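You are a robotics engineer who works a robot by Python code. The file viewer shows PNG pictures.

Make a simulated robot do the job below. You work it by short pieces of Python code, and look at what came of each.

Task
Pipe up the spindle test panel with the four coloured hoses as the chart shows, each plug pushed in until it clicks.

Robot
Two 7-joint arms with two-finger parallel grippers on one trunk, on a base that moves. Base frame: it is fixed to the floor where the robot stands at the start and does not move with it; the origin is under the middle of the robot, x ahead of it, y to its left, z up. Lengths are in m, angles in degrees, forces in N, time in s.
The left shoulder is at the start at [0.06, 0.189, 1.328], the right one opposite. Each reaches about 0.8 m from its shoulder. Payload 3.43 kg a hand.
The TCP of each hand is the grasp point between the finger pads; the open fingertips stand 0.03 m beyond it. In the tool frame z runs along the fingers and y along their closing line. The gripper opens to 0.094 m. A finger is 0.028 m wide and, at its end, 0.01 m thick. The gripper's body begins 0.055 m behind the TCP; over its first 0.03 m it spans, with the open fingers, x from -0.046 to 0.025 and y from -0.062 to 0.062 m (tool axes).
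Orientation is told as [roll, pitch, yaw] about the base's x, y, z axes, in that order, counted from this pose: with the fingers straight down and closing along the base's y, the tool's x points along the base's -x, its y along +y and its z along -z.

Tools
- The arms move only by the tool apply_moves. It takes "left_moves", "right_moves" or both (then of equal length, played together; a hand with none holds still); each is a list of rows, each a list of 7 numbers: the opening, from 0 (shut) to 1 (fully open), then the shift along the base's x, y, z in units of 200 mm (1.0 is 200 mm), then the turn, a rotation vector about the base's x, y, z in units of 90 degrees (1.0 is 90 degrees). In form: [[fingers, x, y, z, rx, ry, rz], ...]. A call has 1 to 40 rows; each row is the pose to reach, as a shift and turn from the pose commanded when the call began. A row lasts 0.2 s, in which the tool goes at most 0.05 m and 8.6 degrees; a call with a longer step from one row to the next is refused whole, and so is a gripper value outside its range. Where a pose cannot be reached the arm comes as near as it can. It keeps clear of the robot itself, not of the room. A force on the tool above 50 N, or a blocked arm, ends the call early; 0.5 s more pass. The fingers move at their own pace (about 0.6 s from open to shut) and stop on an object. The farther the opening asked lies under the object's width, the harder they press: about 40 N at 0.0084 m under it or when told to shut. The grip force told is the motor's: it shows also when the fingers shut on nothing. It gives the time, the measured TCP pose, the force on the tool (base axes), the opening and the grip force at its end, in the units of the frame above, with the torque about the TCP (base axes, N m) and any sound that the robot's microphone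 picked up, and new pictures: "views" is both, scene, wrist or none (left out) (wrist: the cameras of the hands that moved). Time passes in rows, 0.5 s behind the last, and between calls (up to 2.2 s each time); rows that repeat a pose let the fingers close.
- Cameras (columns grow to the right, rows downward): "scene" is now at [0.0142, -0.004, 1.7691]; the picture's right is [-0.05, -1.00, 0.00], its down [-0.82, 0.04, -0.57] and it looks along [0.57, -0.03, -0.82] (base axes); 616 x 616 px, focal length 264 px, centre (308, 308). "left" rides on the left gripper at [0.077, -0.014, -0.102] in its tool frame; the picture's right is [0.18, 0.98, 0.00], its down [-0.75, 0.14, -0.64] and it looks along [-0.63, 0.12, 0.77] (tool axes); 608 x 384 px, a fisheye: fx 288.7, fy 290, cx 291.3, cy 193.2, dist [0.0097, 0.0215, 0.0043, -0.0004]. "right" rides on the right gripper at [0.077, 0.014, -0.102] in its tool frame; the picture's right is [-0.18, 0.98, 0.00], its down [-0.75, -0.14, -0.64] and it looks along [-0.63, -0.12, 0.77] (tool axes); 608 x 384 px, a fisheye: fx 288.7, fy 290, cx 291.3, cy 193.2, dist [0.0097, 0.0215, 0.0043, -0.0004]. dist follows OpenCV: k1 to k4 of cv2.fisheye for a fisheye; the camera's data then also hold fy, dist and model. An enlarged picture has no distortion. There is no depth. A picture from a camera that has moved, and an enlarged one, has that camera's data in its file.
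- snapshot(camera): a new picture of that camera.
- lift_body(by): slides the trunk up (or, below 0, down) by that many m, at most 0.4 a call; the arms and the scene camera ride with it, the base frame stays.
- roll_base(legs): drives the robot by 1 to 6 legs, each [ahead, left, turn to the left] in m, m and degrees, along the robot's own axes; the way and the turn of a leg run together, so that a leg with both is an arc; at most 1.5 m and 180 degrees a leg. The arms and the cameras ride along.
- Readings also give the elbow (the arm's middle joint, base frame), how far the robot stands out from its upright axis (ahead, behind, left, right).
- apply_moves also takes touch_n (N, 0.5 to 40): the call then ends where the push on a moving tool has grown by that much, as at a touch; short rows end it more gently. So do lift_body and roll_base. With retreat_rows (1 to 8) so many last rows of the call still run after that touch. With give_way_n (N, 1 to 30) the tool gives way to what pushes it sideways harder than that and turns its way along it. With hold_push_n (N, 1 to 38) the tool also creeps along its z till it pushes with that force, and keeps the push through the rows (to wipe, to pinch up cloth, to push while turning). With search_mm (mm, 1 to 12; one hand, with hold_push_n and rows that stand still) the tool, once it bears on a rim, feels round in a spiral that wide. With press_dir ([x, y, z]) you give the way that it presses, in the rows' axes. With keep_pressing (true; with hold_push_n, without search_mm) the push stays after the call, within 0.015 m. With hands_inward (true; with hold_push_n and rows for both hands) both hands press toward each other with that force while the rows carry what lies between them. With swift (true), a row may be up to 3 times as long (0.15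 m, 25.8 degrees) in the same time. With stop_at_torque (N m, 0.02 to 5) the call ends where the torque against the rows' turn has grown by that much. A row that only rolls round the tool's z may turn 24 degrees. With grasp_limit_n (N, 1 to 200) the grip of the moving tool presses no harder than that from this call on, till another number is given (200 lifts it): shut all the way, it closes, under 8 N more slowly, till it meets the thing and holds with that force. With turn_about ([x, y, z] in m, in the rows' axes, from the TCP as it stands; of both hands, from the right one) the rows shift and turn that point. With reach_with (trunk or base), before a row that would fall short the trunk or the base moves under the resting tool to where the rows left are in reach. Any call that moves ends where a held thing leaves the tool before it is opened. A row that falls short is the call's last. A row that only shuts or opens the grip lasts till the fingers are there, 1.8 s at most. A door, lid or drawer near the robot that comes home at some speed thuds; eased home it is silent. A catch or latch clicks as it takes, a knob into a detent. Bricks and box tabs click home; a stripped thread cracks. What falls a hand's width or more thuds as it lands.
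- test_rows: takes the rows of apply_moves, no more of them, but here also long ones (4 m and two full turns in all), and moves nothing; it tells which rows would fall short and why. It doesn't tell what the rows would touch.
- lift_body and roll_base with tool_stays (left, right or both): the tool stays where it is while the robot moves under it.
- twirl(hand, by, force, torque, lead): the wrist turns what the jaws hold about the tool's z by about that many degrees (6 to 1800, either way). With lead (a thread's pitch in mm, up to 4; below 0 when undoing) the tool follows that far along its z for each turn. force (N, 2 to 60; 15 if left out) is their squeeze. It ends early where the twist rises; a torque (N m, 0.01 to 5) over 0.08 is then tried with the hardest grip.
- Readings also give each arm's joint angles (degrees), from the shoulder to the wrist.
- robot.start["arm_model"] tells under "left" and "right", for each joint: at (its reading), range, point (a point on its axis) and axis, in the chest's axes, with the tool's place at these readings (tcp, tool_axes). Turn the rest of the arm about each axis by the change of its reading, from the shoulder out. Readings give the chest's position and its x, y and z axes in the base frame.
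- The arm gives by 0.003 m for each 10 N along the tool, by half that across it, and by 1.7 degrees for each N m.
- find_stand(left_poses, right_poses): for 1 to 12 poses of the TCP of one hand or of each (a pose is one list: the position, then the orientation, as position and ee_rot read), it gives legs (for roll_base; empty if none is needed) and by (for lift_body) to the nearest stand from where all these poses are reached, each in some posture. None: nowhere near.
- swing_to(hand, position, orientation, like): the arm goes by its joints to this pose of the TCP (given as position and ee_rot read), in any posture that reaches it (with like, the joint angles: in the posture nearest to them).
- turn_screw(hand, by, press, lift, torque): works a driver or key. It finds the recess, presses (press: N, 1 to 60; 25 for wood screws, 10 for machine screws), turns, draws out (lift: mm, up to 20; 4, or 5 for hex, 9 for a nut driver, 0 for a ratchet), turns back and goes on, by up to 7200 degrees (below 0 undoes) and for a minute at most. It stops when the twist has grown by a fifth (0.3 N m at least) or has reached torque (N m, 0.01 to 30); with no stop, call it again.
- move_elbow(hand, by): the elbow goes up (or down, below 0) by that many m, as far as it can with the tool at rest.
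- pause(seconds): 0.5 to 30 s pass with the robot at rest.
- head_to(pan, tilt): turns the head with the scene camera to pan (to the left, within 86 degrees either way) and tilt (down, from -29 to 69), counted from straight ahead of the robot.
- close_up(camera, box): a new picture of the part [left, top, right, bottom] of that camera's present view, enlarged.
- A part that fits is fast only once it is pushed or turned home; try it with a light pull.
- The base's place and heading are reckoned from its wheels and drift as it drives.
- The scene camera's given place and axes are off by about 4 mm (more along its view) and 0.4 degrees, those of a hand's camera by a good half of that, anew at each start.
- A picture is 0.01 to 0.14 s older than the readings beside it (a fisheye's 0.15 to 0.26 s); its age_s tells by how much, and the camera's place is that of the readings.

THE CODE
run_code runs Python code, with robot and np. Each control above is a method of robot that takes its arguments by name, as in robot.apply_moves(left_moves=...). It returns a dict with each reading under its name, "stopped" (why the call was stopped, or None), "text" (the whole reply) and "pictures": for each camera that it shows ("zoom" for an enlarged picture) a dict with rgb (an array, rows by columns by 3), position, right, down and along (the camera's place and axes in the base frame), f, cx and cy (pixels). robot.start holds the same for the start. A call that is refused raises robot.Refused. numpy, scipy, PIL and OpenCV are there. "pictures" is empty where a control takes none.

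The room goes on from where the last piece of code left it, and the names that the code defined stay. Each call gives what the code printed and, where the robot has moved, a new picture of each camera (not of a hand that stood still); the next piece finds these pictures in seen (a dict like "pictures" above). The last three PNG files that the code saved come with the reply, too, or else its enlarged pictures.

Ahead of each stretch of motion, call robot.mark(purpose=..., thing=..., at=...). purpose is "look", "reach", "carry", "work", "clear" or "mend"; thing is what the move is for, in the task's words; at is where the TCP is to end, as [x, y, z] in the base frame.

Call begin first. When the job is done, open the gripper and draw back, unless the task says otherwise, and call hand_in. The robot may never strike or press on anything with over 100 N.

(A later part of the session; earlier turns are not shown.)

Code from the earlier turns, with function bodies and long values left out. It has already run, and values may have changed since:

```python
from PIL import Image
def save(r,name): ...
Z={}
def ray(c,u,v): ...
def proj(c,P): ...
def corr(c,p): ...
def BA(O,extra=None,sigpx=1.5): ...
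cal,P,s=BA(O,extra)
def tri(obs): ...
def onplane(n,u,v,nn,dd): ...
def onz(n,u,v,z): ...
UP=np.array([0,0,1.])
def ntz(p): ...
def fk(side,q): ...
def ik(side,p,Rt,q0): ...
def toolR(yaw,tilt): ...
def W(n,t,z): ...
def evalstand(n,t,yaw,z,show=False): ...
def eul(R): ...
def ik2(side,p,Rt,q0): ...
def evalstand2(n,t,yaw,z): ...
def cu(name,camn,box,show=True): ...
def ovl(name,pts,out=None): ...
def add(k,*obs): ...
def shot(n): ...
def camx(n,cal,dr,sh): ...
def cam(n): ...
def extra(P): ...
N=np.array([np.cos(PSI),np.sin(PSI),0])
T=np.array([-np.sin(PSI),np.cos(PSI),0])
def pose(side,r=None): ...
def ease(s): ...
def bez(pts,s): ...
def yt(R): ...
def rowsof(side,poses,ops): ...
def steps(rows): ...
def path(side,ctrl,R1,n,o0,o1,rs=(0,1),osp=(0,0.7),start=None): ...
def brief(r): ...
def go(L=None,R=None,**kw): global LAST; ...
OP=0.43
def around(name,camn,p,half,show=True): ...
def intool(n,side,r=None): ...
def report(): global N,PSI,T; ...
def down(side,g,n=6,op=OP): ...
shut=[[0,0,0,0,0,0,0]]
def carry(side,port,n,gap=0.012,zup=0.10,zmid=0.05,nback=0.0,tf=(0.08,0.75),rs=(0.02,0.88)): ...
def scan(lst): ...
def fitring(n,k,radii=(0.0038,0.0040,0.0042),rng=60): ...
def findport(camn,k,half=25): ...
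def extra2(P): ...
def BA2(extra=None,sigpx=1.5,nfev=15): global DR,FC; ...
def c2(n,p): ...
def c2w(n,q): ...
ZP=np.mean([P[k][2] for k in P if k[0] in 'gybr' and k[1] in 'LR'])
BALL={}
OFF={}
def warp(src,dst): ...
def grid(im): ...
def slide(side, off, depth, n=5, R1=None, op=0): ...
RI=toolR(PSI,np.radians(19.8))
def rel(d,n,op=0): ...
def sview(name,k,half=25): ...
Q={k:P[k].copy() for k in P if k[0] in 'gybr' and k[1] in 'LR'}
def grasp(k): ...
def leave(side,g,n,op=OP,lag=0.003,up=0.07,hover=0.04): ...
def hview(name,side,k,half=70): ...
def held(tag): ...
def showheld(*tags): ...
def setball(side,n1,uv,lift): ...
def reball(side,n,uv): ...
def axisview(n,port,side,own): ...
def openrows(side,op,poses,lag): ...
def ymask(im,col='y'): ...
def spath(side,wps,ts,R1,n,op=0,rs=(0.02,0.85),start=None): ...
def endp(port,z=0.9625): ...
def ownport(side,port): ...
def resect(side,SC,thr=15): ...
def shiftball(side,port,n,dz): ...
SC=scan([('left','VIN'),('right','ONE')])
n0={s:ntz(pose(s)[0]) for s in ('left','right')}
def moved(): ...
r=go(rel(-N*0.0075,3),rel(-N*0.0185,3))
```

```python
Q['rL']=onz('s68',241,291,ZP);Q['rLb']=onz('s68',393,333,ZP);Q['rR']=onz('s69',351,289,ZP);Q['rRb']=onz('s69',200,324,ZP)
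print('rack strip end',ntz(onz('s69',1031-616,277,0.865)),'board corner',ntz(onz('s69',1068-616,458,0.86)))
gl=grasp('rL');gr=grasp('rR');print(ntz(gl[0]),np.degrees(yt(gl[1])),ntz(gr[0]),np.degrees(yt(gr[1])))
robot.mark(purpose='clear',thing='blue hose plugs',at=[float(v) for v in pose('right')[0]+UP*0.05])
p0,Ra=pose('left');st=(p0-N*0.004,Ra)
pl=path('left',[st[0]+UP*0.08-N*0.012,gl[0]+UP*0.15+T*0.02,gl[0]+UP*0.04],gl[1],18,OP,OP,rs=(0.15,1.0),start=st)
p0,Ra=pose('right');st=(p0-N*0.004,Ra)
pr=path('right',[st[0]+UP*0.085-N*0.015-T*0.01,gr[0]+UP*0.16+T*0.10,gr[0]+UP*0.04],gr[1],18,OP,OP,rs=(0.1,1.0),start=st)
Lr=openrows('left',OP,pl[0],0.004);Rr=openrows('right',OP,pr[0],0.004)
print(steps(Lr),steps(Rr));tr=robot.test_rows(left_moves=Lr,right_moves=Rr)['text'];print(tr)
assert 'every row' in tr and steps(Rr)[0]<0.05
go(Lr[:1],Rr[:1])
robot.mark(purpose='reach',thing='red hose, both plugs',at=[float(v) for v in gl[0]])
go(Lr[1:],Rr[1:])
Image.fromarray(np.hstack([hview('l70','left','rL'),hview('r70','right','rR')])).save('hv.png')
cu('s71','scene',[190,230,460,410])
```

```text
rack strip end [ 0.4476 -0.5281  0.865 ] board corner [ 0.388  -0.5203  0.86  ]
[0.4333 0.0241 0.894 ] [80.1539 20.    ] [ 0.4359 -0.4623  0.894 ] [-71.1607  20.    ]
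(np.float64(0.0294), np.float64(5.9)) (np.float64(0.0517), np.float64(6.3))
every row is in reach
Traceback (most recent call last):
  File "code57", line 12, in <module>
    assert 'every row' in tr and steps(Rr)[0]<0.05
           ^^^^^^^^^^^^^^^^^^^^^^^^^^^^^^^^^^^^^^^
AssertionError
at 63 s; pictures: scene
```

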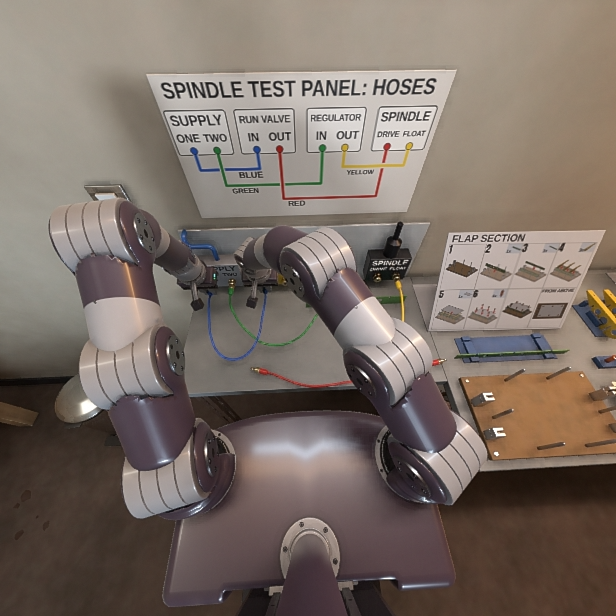

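```python
p0,Ra=pose('left');st=(p0-N*0.004,Ra)
pl=path('left',[st[0]+UP*0.08-N*0.012,gl[0]+UP*0.15+T*0.02,gl[0]+UP*0.04],gl[1],20,OP,OP,rs=(0.15,1.0),start=st)
p0,Ra=pose('right');st=(p0-N*0.004,Ra)
pr=path('right',[st[0]+UP*0.10-N*0.015-T*0.01,gr[0]+UP*0.16+T*0.10,gr[0]+UP*0.04],gr[1],20,OP,OP,rs=(0.1,1.0),start=st)
Lr=openrows('left',OP,pl[0],0.004);Rr=openrows('right',OP,pr[0],0.004)
print(steps(Lr),steps(Rr));tr=robot.test_rows(left_moves=Lr,right_moves=Rr)['text'];print(tr)
assert 'every row' in tr and steps(Rr)[0]<0.05
go(Lr[:1],Rr[:1])
robot.mark(purpose='reach',thing='red hose, both plugs',at=[float(v) for v in gl[0]])
go(Lr[1:],Rr[1:])
Image.fromarray(np.hstack([hview('l70','left','rL'),hview('r70','right','rR')])).save('hv.png')
cu('s71','scene',[190,230,460,410])
```

```text
(np.float64(0.0265), np.float64(5.4)) (np.float64(0.0466), np.float64(5.6))
every row is in reach
left ntz [0.6726 0.1908 0.9601] rot [0.0, -20.0, 8.9] F [0.5 0.  0.5] tq [-0.01, 0.0, -0.01] op 0.0409 0.0 q [12.0, 42.1, 0.7, 102.7, 15.0, 15.4, -25.8]
right ntz [0.673  0.0218 0.9624] rot [0.3, -20.3, 8.7] F [ 0.1 -0.  -1.1] tq [0.01, -0.01, 0.03] op 0.0409 0.0 q [-35.6, 52.9, 2.8, 74.5, -20.4, 34.5, 50.9]
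t 65.4 stopped None {"left joints allow a turn about the tool's z of": [150.0, -190.0], "right joints allow a turn about the tool's z of": [120.0, -220.0], 'robot x, y, heading': [0.1375, -0.0645, 8.8], 'chest position': [0.1413, -0.0643, 1.1453]}
left ntz [0.4318 0.0241 0.9348] rot [0.2, -19.7, 79.8] F [-0.1  0.   1.3] tq [-0.01, 0.0, 0.01] op 0.0409 0.0 q [-32.8, 9.0, 39.6, 117.8, -47.4, 26.5, 149.1]
right ntz [ 0.4344 -0.4642  0.9334] rot [-0.7, -19.6, -70.8] F [-0.3 -0.1 -0.7] tq [0.01, -0.03, -0.01] op 0.0409 0.1 q [26.7, 2.0, 50.3, 110.5, -71.1, 16.9, 121.7]
t 70.5 stopped None {"left joints allow a turn about the tool's z of": [340.0, -40.0], "right joints allow a turn about the tool's z of": [80.0, -330.0], 'robot x, y, heading': [0.1375, -0.0645, 8.8], 'chest position': [0.1401, -0.0673, 1.1463]}
l70 {'rL': (280.5, 439.0), 'rLb': (338.2, 188.6)}
r70 {'rR': (329.7, 448.6), 'rRb': (270.9, 183.9)}
at 71 s; pictures: scene, right, left, hv.png, s71.png
```

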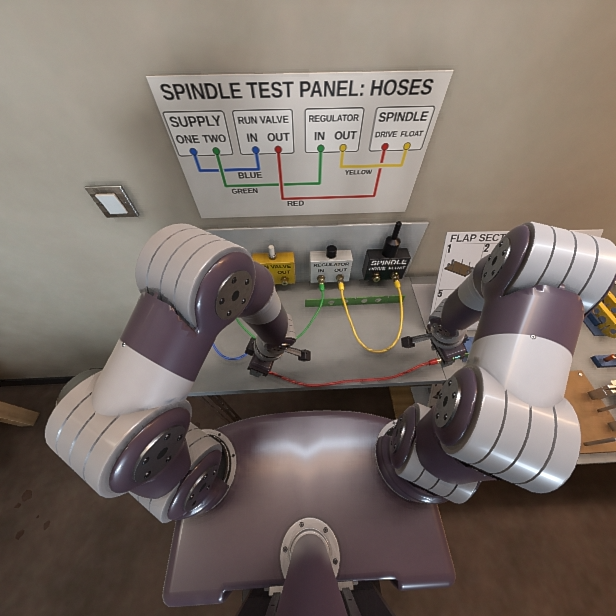

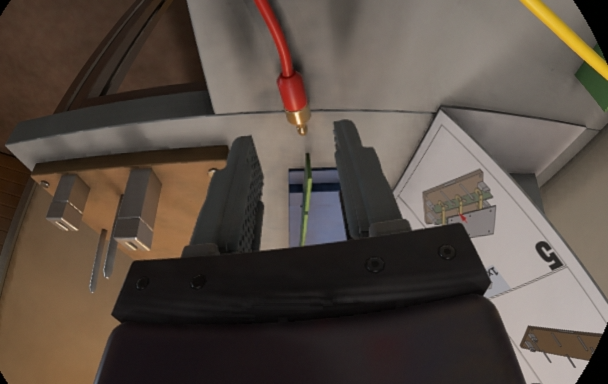

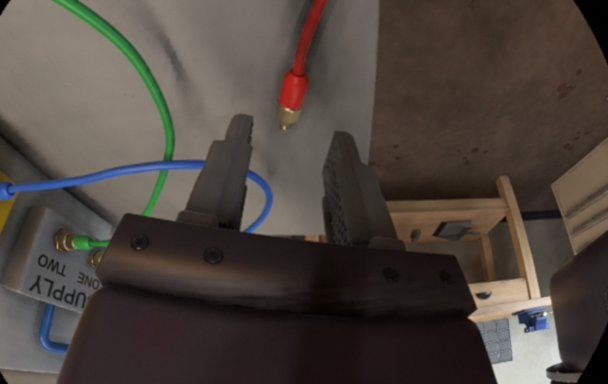

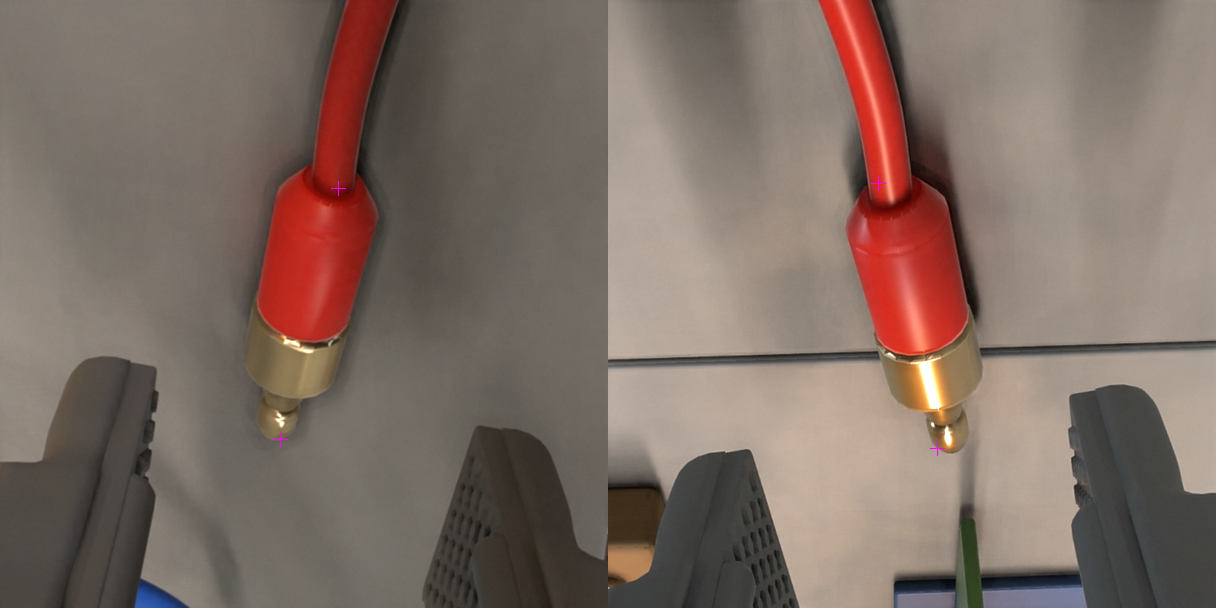

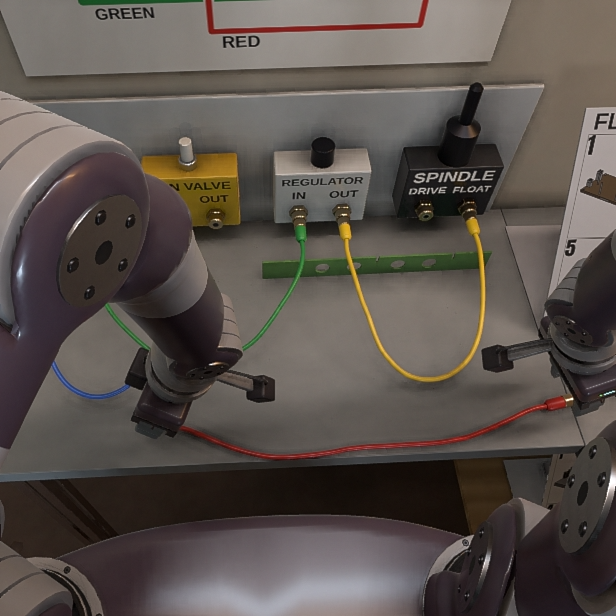

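```python
Q['rL']=onz('l70',277,432,ZP);Q['rLb']=onz('l70',335,186,ZP);Q['rR']=onz('r70',340,444,ZP);Q['rRb']=onz('r70',281,196,ZP)
gl=grasp('rL');gr=grasp('rR');print(ntz(gl[0]),np.degrees(yt(gl[1])),ntz(gr[0]),np.degrees(yt(gr[1])))
r=go(down('left',gl),down('right',gr),touch_n=6)
held('71')
ok=all(np.linalg.norm(pose(s)[0]-g[0])<0.0035 for s,g in (('left',gl),('right',gr)))
if ok and not r['stopped']:
    go(shut,shut);held('72');showheld('71','72')
```

```text
[0.4333 0.0223 0.894 ] [79.7234 20.    ] [ 0.437  -0.4613  0.894 ] [-70.0782  20.    ]
left ntz [0.4341 0.0228 0.892 ] rot [-0.3, -20.0, 79.9] F [-0.2  0.5  0.9] tq [0.01, -0.01, -0.01] op 0.0409 0.1 q [-32.9, 12.3, 49.0, 109.8, -55.9, 23.6, 158.6]
right ntz [ 0.4374 -0.4622  0.8944] rot [0.1, -19.6, -70.2] F [-0.6 -0.8  0.4] tq [-0.01, 0.01, 0.04] op 0.0409 0.2 q [26.3, 0.1, 65.5, 99.0, -79.3, 15.7, 129.8]
t 72.7 stopped None {"left joints allow a turn about the tool's z of": [360.0, -40.0], "right joints allow a turn about the tool's z of": [70.0, -360.0], 'robot x, y, heading': [0.1375, -0.0645, 8.8], 'chest position': [0.1402, -0.0675, 1.1463]}
left ntz [0.4337 0.0227 0.8921] rot [-0.2, -20.0, 79.9] F [0.3 0.2 0.4] tq [0.0, 0.02, 0.0] op 0.0144 39.9 q [-33.0, 12.3, 48.9, 109.8, -55.8, 23.7, 158.5]
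right ntz [ 0.4372 -0.4618  0.8946] rot [0.1, -19.6, -70.2] F [ 0.2 -0.   0.2] tq [-0.01, -0.01, 0.0] op 0.0145 39.6 q [26.3, 0.1, 65.4, 99.1, -79.2, 15.7, 129.7]
t 73.2 stopped None {"left joints allow a turn about the tool's z of": [360.0, -40.0], "right joints allow a turn about the tool's z of": [70.0, -360.0], 'robot x, y, heading': [0.1375, -0.0645, 8.8], 'chest position': [0.14, -0.0676, 1.1464]}
at 73 s; pictures: scene, right, left, held.png
```

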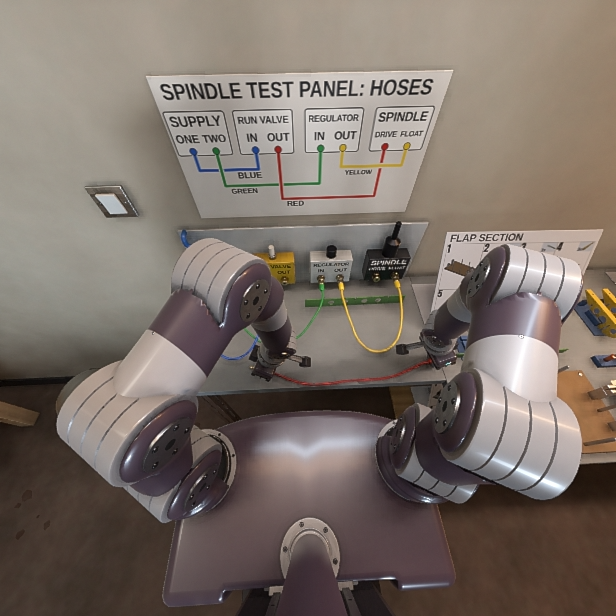

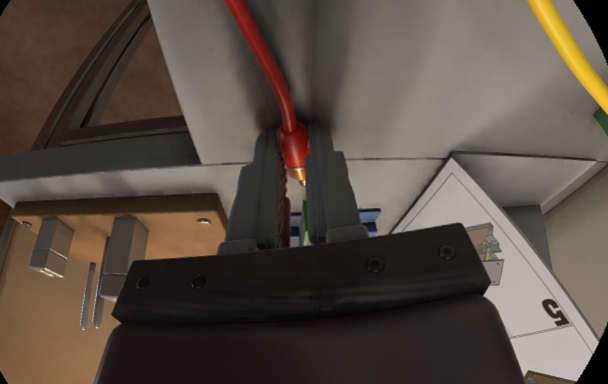

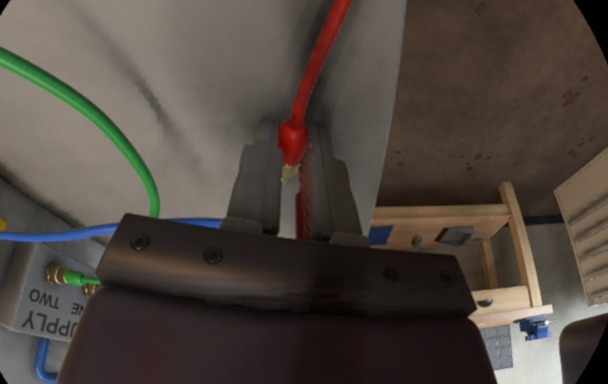

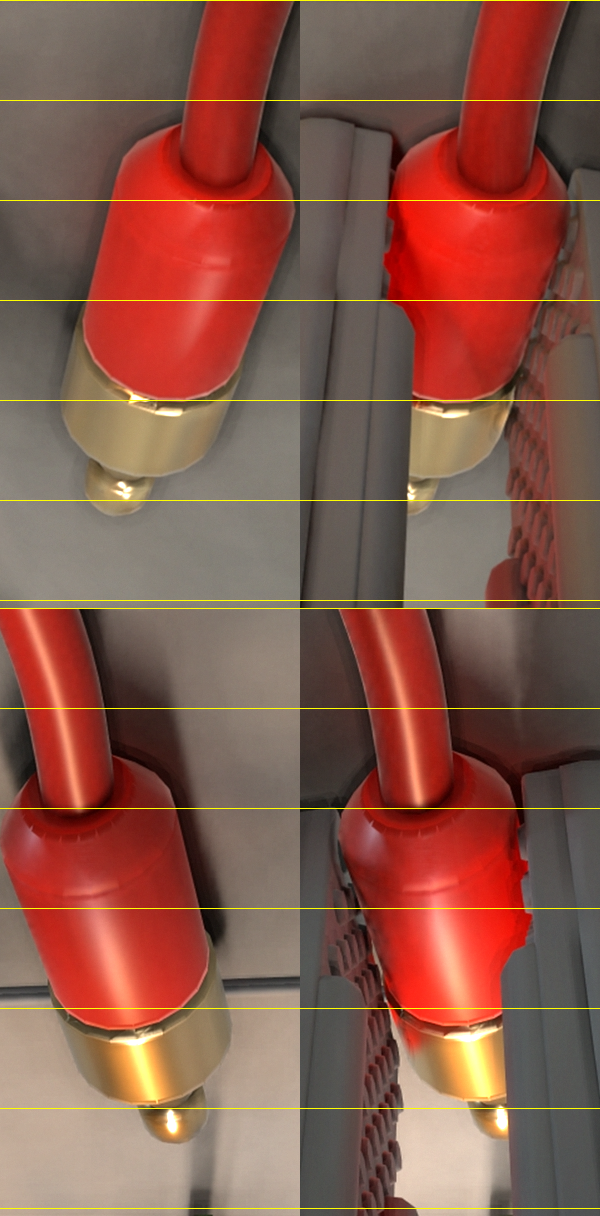

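```python
setball('left','l72',(255,482),-0.0003);setball('right','r72',(352,498),-0.0003)
ts=[0.2,0.42,0.66,0.87,1.0]
pr=spath('right',[W(0.438,-0.448,0.95),W(0.47,-0.405,1.025),W(0.55,-0.355,1.03),W(0.612,-0.339,0.978),endp('DRIVE',0.9625)],ts,RI,18,rs=(0.03,0.85))
pl=spath('left',[W(0.435,0.015,0.95),W(0.47,-0.007,1.025),W(0.55,-0.032,1.03),W(0.612,-0.040,0.978),endp('VOUT',0.9610)],ts,RI,18,rs=(0.03,0.85))
Lr=rowsof('left',*pl);Rr=rowsof('right',*pr)
print(steps(Lr),steps(Rr));tr=robot.test_rows(left_moves=Lr,right_moves=Rr)['text'];print(tr)
assert 'every row' in tr
robot.mark(purpose='carry',thing='red hose to RUN VALVE OUT and SPINDLE DRIVE',at=[float(v) for v in endp('VOUT')])
go(Lr,Rr)
held('73');showheld('72','73')
cu('s73','scene',[190,230,440,400])
SC={('left','VOUT'):ownport('left','VOUT'),('right','DRIVE'):ownport('right','DRIVE')}
for k in SC: print(k,SC[k][1],np.array(SC[k][1][1:3])-SC[k][3])
Image.fromarray(np.hstack([SC[k][2] for k in SC])).save('own.png')
```

```text
left ball in cam [-0.0061 -0.009   0.1803]
right ball in cam [ 0.0083 -0.0074  0.1812]
(np.float64(0.0251), np.float64(6.1)) (np.float64(0.0273), np.float64(6.8))
every row is in reach
left ntz [ 0.643  -0.0413  0.9627] rot [0.2, -19.7, 9.1] F [ 0.2  0.5 -1.1] tq [-0.01, 0.01, 0.02] op 0.0139 40.5 q [-20.5, 35.0, 11.5, 99.6, -25.4, 16.8, 44.2]
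right ntz [ 0.6435 -0.3388  0.9619] rot [0.2, -20.0, 8.5] F [0.4 0.2 0.1] tq [0.01, 0.02, -0.02] op 0.0145 39.5 q [9.2, 42.8, -8.2, 116.1, 19.2, 10.0, -27.5]
t 77.4 stopped None {"left joints allow a turn about the tool's z of": [210.0, -130.0], "right joints allow a turn about the tool's z of": [200.0, -150.0], 'robot x, y, heading': [0.1375, -0.0645, 8.8], 'chest position': [0.1399, -0.0667, 1.1462]}
('left', 'VOUT') (np.float64(19.687289294071814), np.float64(315.3498056092451), np.float64(291.1284864806756), 0.00415) [  7. -15.]
('right', 'DRIVE') (np.float64(22.860216723267694), np.float64(292.5955375741618), np.float64(306.835018573329), 0.00415) [-7.  5.]
at 77 s; pictures: scene, right, left, held.png, s73.png, own.png
```

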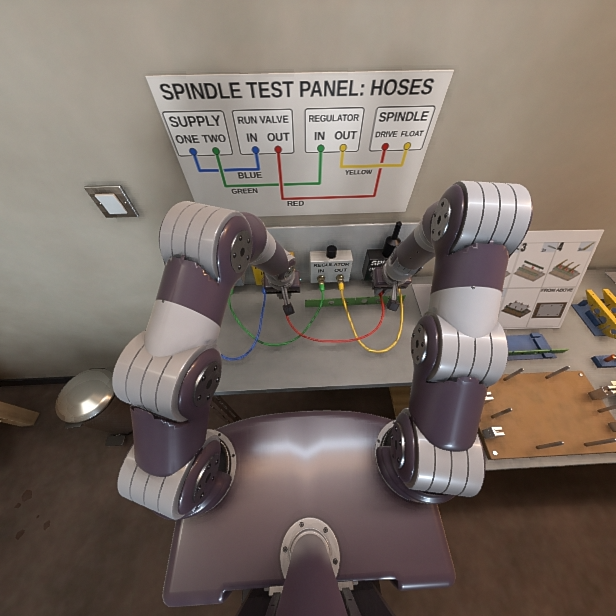

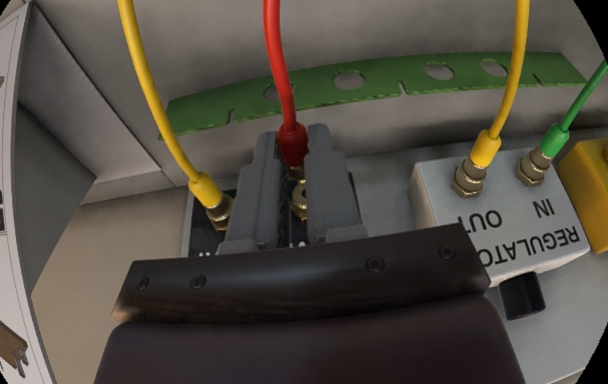

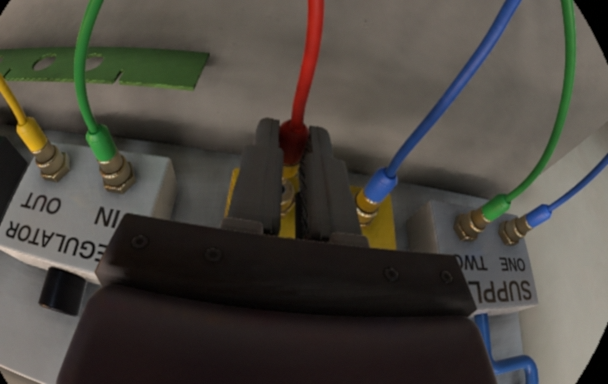

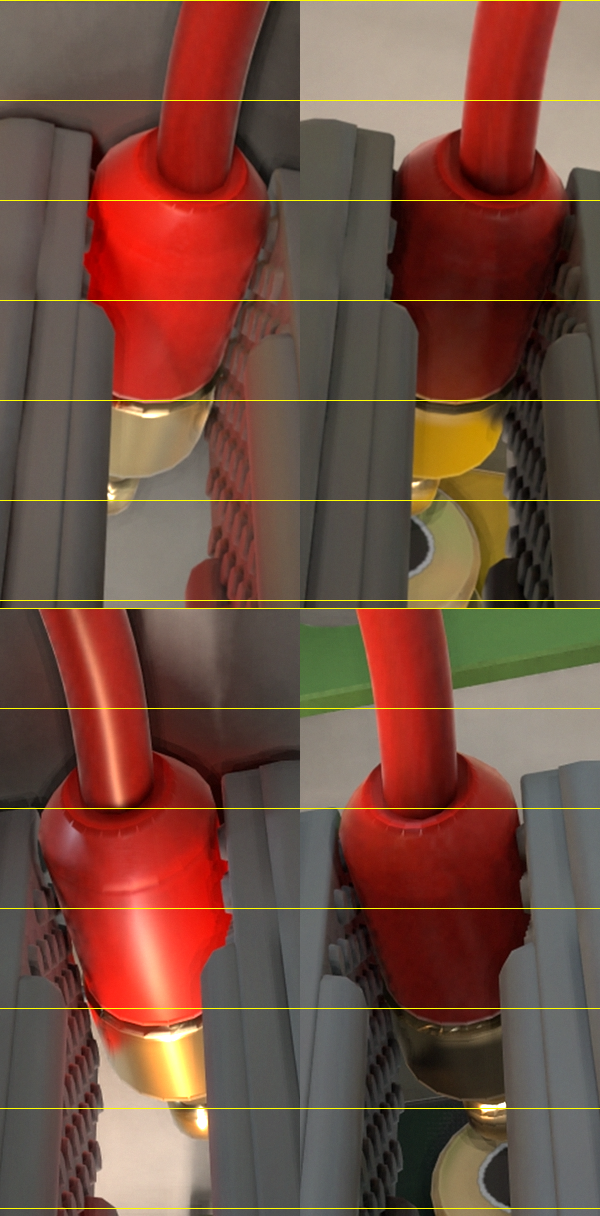

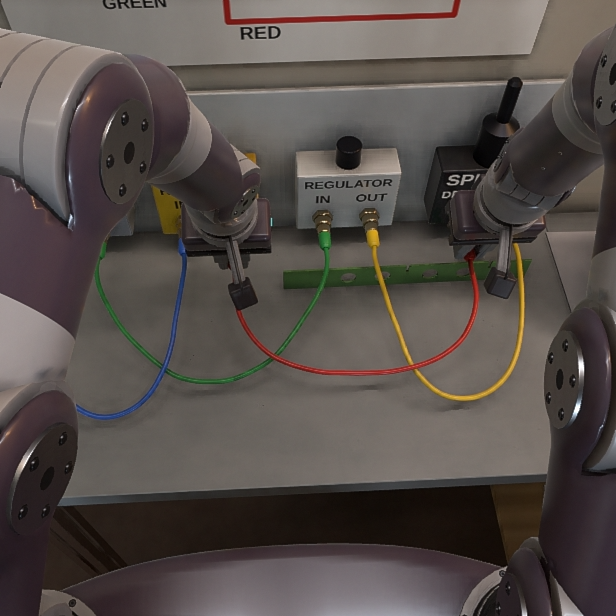

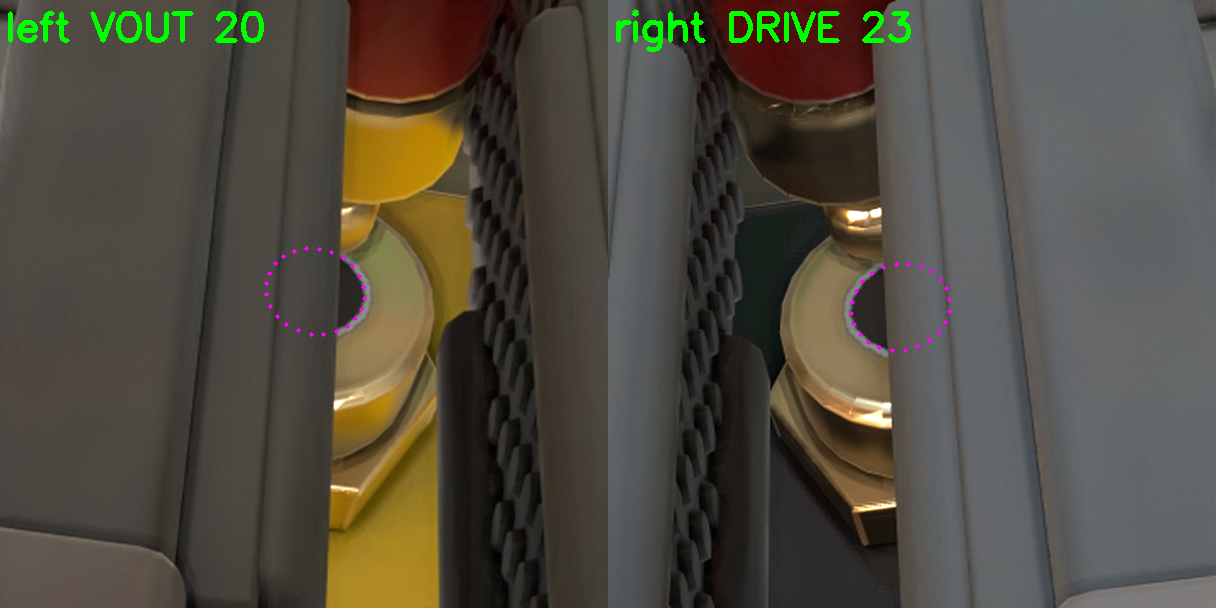

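```python
resect('left',SC,10);resect('right',SC,10)
for n,s in (('l72','left'),('r72','right')): print(s,'chest-free check',Z[n]['position'][2])
BALL['left']*=0.178/0.1803;BALL['right']*=0.1788/0.1812
reball('left','l73',(256,483));reball('right','r73',(351,499))
for side,port,n in (('left','VOUT','l73'),('right','DRIVE','r73')):
    w=c2w(n,BALL[side]);OFF[side]=ntz(P[port]-w);print(port,OFF[side])
assert all(abs(OFF[s][1:]).max()<0.004 for s in OFF)
robot.mark(purpose='work',thing='red plugs into RUN VALVE OUT and SPINDLE DRIVE',at=[float(v) for v in P['VOUT']-N*0.024+UP*0.025])
go(slide('left',OFF['left'],0.0035,R1=RI),slide('right',OFF['right'],0.0035,R1=RI),touch_n=8)
held('74');showheld('73','74')
```

```text
left resect ['VOUT'] [-0.04 -0.02 -0.  ] [-0.4  1.  -0. ] res [-0.3  0.4]
right resect ['DRIVE'] [ 0.02  0.02 -0.  ] [ 0.4 -0.3 -0. ] res [ 0.3 -0.2]
left chest-free check 0.9638
right chest-free check 0.9654
VOUT [ 0.0138  0.0005 -0.0005]
DRIVE [0.0129 0.0004 0.0011]
left ntz [ 0.6573 -0.0392  0.9612] rot [-0.2, -19.8, 8.2] F [-3.8 -0.7 -0.4] tq [-0.05, 0.14, -0.06] op 0.0139 39.5 q [-19.1, 37.7, 9.6, 97.1, -20.1, 17.5, 36.9]
right ntz [ 0.6589 -0.3396  0.9617] rot [0.2, -19.6, 8.4] F [-2.1 -1.4 -2.9] tq [-0.04, 0.18, -0.07] op 0.0145 39.9 q [8.7, 45.0, -9.2, 112.3, 13.7, 12.7, -21.4]
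t 78.9 stopped None {"left joints allow a turn about the tool's z of": [210.0, -140.0], "right joints allow a turn about the tool's z of": [190.0, -150.0], 'robot x, y, heading': [0.1375, -0.0646, 8.7], 'chest position': [0.1413, -0.0675, 1.1465]}
at 79 s; pictures: scene, right, left, held.png
```

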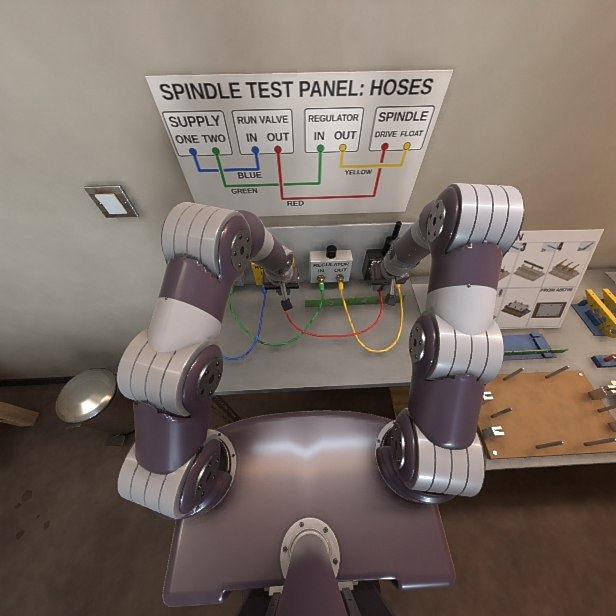

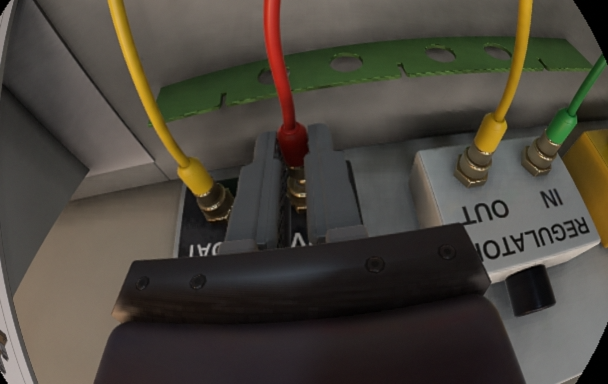

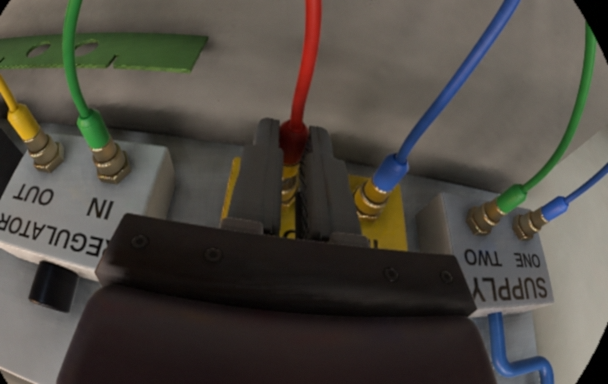

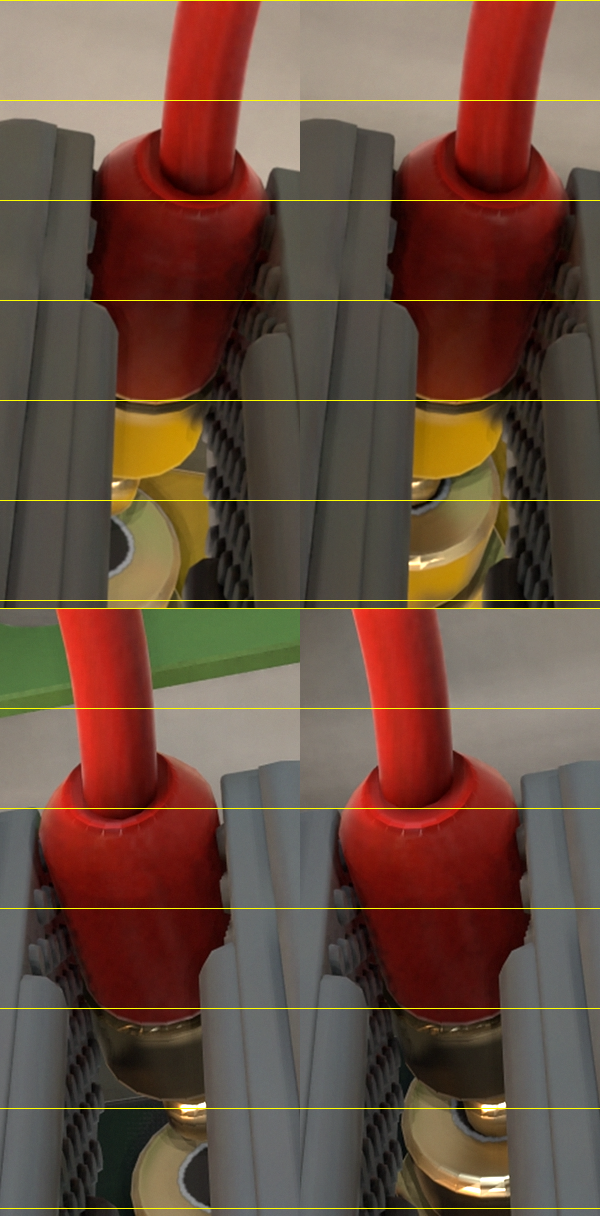

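```python
n0={s:ntz(pose(s)[0]) for s in ('left','right')}
r=go(rel(N*0.0245,6),None,touch_n=35);moved()
if r.get('heard')=='snap':
    b=0.011 if not r['stopped'] else 0.001
    e=rel(-N*b,3)
    r=go(e+[e[-1]]*3,rel(N*0.0245-UP*0.0005,6),touch_n=37);moved()
    held('76')
    if r.get('heard')=='snap' and not r['stopped']:
        robot.mark(purpose='work',thing='light pull on the red plugs',at=[float(v) for v in pose('left')[0]])
        r=go(rel(-N*0.0085,3),rel(-N*0.018,3));moved()
held('77');showheld('74','77')
```

```text
left ntz [ 0.67   -0.0401  0.9633] rot [-0.2, -18.5, 8.1] F [-31.6  -2.7   3.8] tq [-0.15, 0.48, -0.03] op 0.0139 40.3 q [-18.3, 41.6, 7.4, 92.3, -14.6, 21.8, 30.5]
right ntz [ 0.6547 -0.3375  0.965 ] rot [0.2, -20.1, 8.6] F [-2.3 -0.7 -1.7] tq [0.02, 0.09, 0.0] op 0.0145 39.7 q [8.7, 45.1, -9.2, 112.1, 14.0, 12.7, -21.8]
t 80.5 stopped None {"left joints allow a turn about the tool's z of": [200.0, -140.0], 'robot x, y, heading': [0.1372, -0.0646, 8.8], 'chest position': [0.1346, -0.0676, 1.1463], 'heard': 'snap'}
left moved [ 0.0127 -0.0009  0.0021]
right moved [-0.0041  0.002   0.0033]
left ntz [ 0.6686 -0.0399  0.9605] rot [-0.2, -19.7, 8.2] F [-3.2  0.3 -3.4] tq [-0.07, 0.22, 0.02] op 0.0138 40.0 q [-18.6, 40.7, 8.2, 93.3, -16.9, 20.0, 33.2]
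right ntz [ 0.671  -0.3375  0.9637] rot [0.3, -18.5, 8.4] F [-28.   -1.    0.3] tq [-0.09, 0.5, -0.05] op 0.0145 40.2 q [8.4, 47.9, -10.1, 107.0, 9.6, 17.3, -17.1]
t 82.0 stopped None {"left joints allow a turn about the tool's z of": [200.0, -140.0], "right joints allow a turn about the tool's z of": [190.0, -150.0], 'robot x, y, heading': [0.1374, -0.0645, 8.7], 'chest position': [0.1364, -0.0671, 1.1469], 'heard': 'snap'}
left moved [ 0.0113 -0.0007 -0.0007]
right moved [0.0122 0.0021 0.002 ]
left ntz [ 0.6684 -0.0399  0.9602] rot [-0.3, -20.0, 8.3] F [ 6.6 -0.9 -3.4] tq [-0.03, -0.01, -0.07] op 0.0138 39.9 q [-19.0, 38.5, 9.3, 95.5, -19.6, 18.2, 36.1]
right ntz [ 0.6696 -0.3391  0.9622] rot [0.1, -20.2, 8.5] F [ 7.3 -0.7 -3.8] tq [0.01, -0.07, -0.05] op 0.0145 39.9 q [8.6, 45.4, -8.9, 110.8, 13.7, 12.8, -21.3]
t 83.0 stopped None {"left joints allow a turn about the tool's z of": [210.0, -140.0], "right joints allow a turn about the tool's z of": [190.0, -150.0], 'robot x, y, heading': [0.1381, -0.0645, 8.8], 'chest position': [0.145, -0.066, 1.1469]}
left moved [ 0.0111 -0.0007 -0.001 ]
right moved [0.0107 0.0005 0.0005]
at 83 s; pictures: scene, right, left, held.png
```

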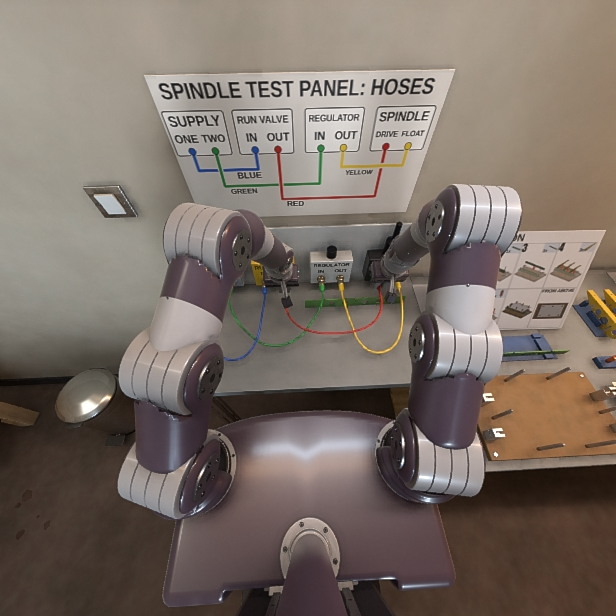

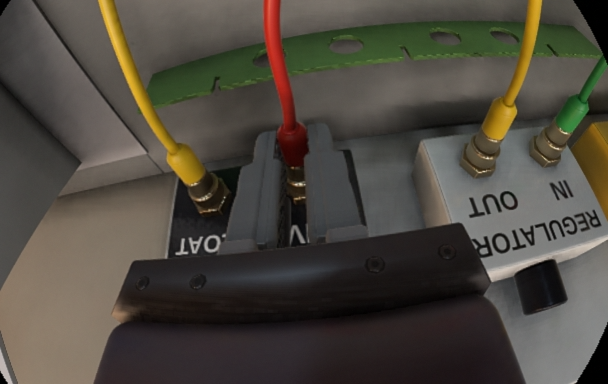

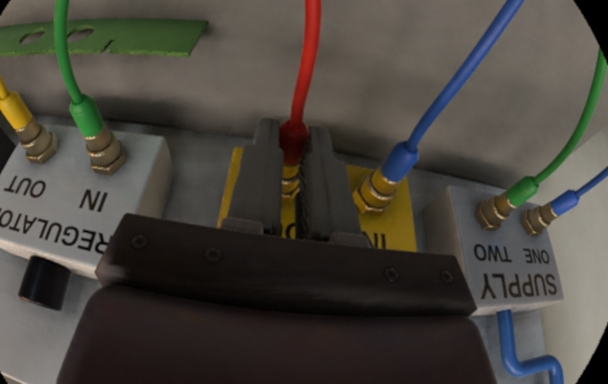

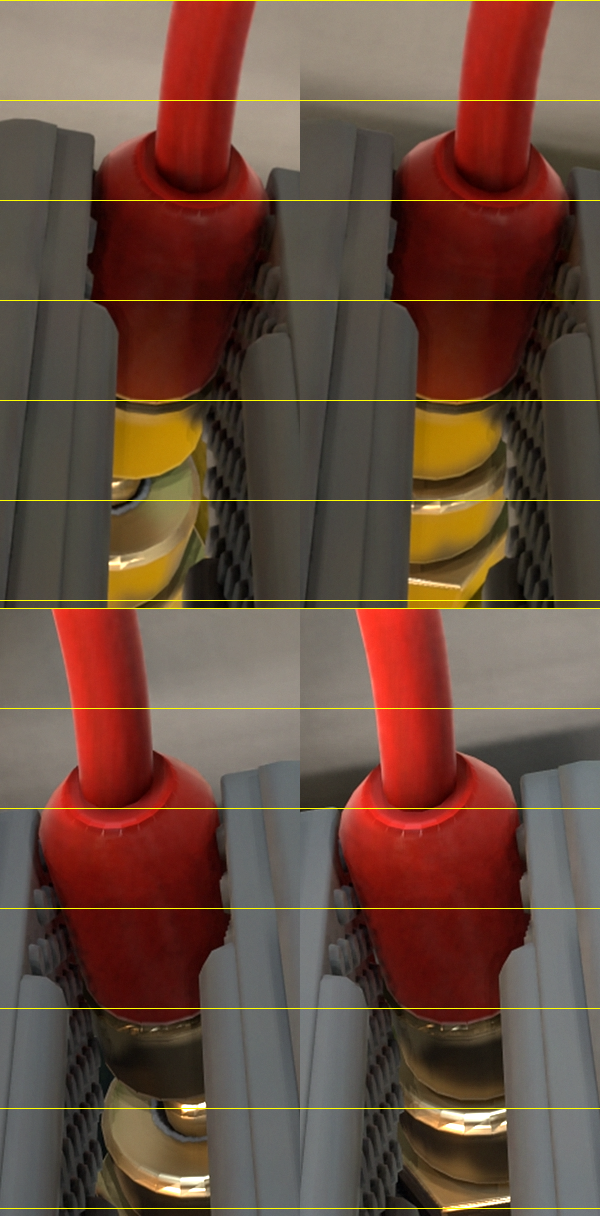

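```python
rows={}
for s in ('left','right'):
    p0,Ra=pose(s);end=p0-N*0.15+UP*0.11
    poses,ops=path(s,[p0+UP*0.08-N*0.012,end],Ra,8,OP,1.0,osp=(0.4,1.0));rows[s]=[[OP,0,0,0,0,0,0]]+rowsof(s,poses,ops)
print(steps(rows['left']));tr=robot.test_rows(left_moves=rows['left'],right_moves=rows['right'])['text'];print(tr)
assert 'every row' in tr
robot.mark(purpose='clear',thing='red hose plugs',at=[float(v) for v in pose('left')[0]-N*0.15+UP*0.11])
go(rows['left'][:1],rows['right'][:1])
go(rows['left'][1:],rows['right'][1:])
around('l80','left',(P['TWO']+P['VIN'])/2,110);around('r80','right',(P['ROUT']+P['DRIVE'])/2,130)
cu('s80','scene',[180,220,440,400])
```

```text
(np.float64(0.0325), np.float64(0.0))
every row is in reach
left ntz [ 0.6671 -0.0406  0.9608] rot [-0.2, -20.0, 8.3] F [0.2 0.5 0.1] tq [-0.01, -0.01, 0.0] op 0.0408 0.0 q [-18.9, 38.9, 9.1, 95.0, -19.0, 18.7, 35.5]
right ntz [ 0.6698 -0.3382  0.9639] rot [0.2, -20.2, 8.3] F [-0.1  0.3 -0.6] tq [-0.01, 0.04, -0.02] op 0.0406 0.0 q [8.5, 45.6, -8.9, 110.4, 13.4, 13.1, -20.8]
t 84.2 stopped None {"left joints allow a turn about the tool's z of": [210.0, -140.0], "right joints allow a turn about the tool's z of": [190.0, -150.0], 'robot x, y, heading': [0.1374, -0.0645, 8.8], 'chest position': [0.1416, -0.0663, 1.1463]}
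left ntz [ 0.5107 -0.0404  1.0717] rot [-0.2, -19.8, 8.3] F [-0.2  0.1  0.1] tq [0.03, 0.0, -0.03] op 0.094 0.1 q [-29.0, 4.4, 11.3, 124.1, -22.7, 24.1, 47.9]
right ntz [ 0.5177 -0.335   1.0726] rot [0.2, -19.9, 8.2] F [-0.1  0.3  0.4] tq [0.0, -0.03, -0.02] op 0.0937 0.0 q [13.2, 11.1, -8.4, 139.8, 14.6, 18.6, -26.0]
t 86.4 stopped None {"left joints allow a turn about the tool's z of": [220.0, -120.0], "right joints allow a turn about the tool's z of": [190.0, -140.0], 'robot x, y, heading': [0.1375, -0.0645, 8.8], 'chest position': [0.1404, -0.0665, 1.1467]}
at 86 s; pictures: scene, right, left, l80.png, r80.png, s80.png
```

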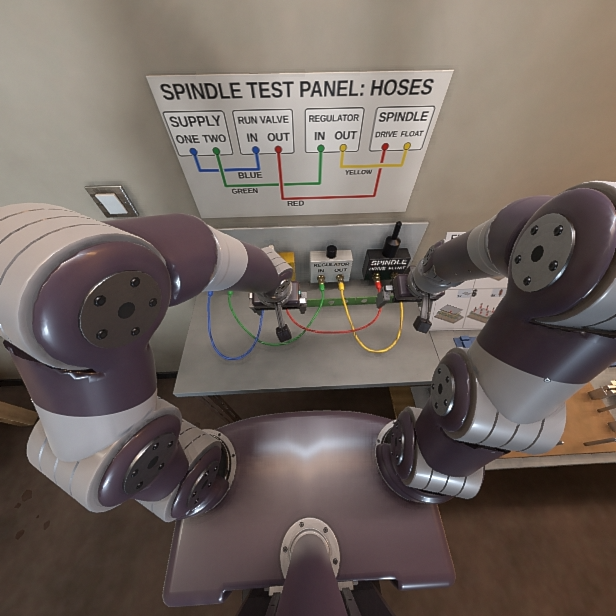

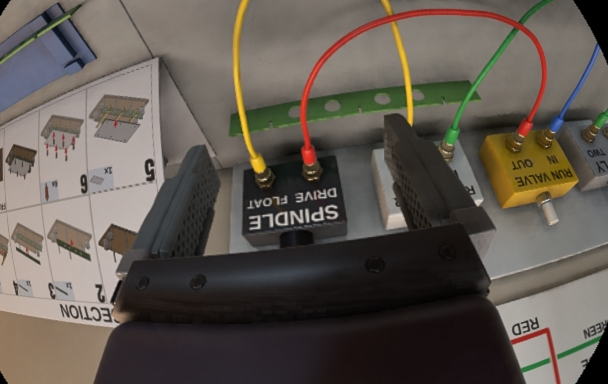

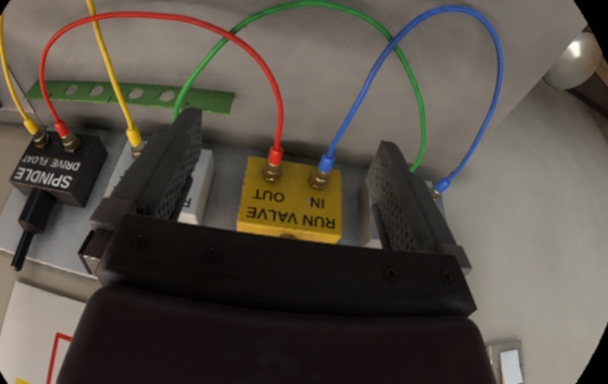

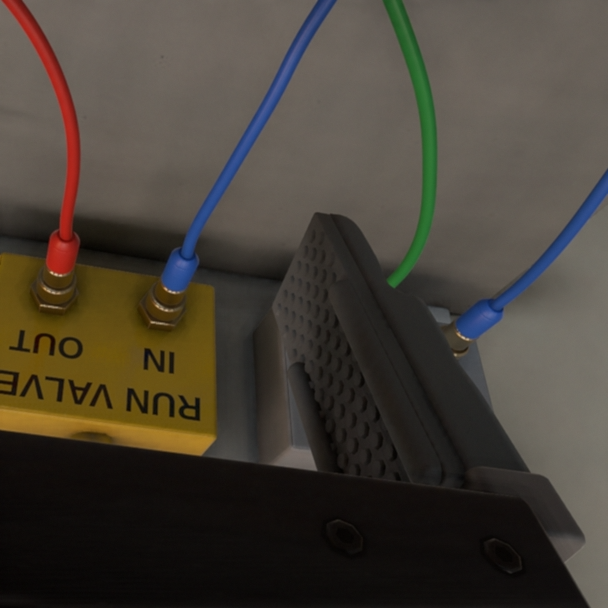

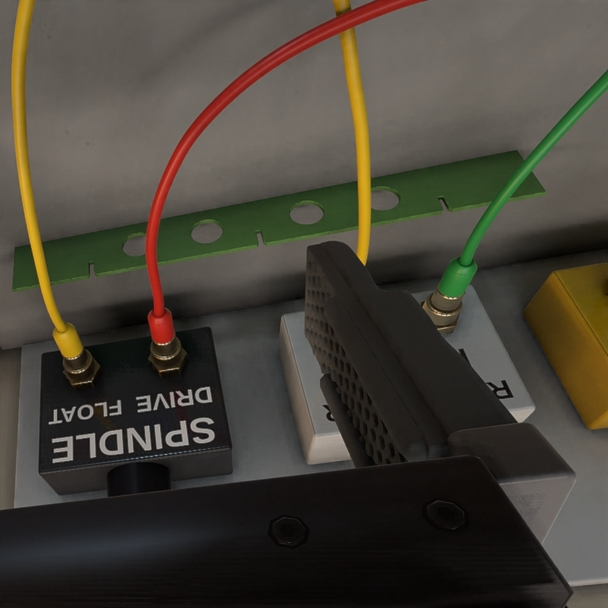

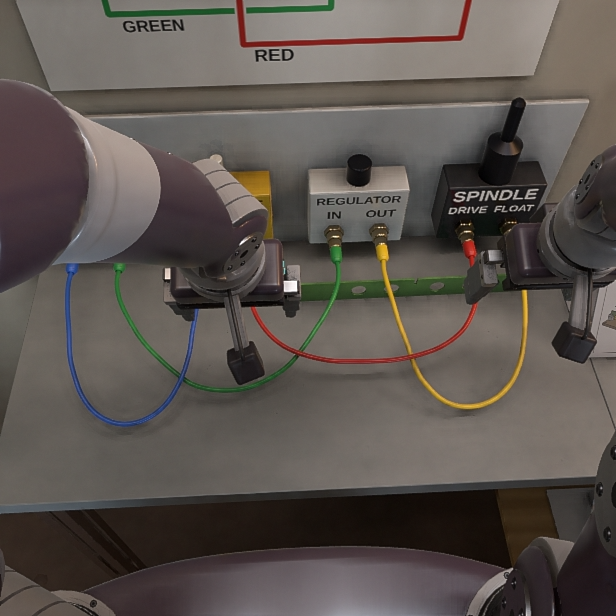

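Request:
hand_in()

```text
Handed in.
```

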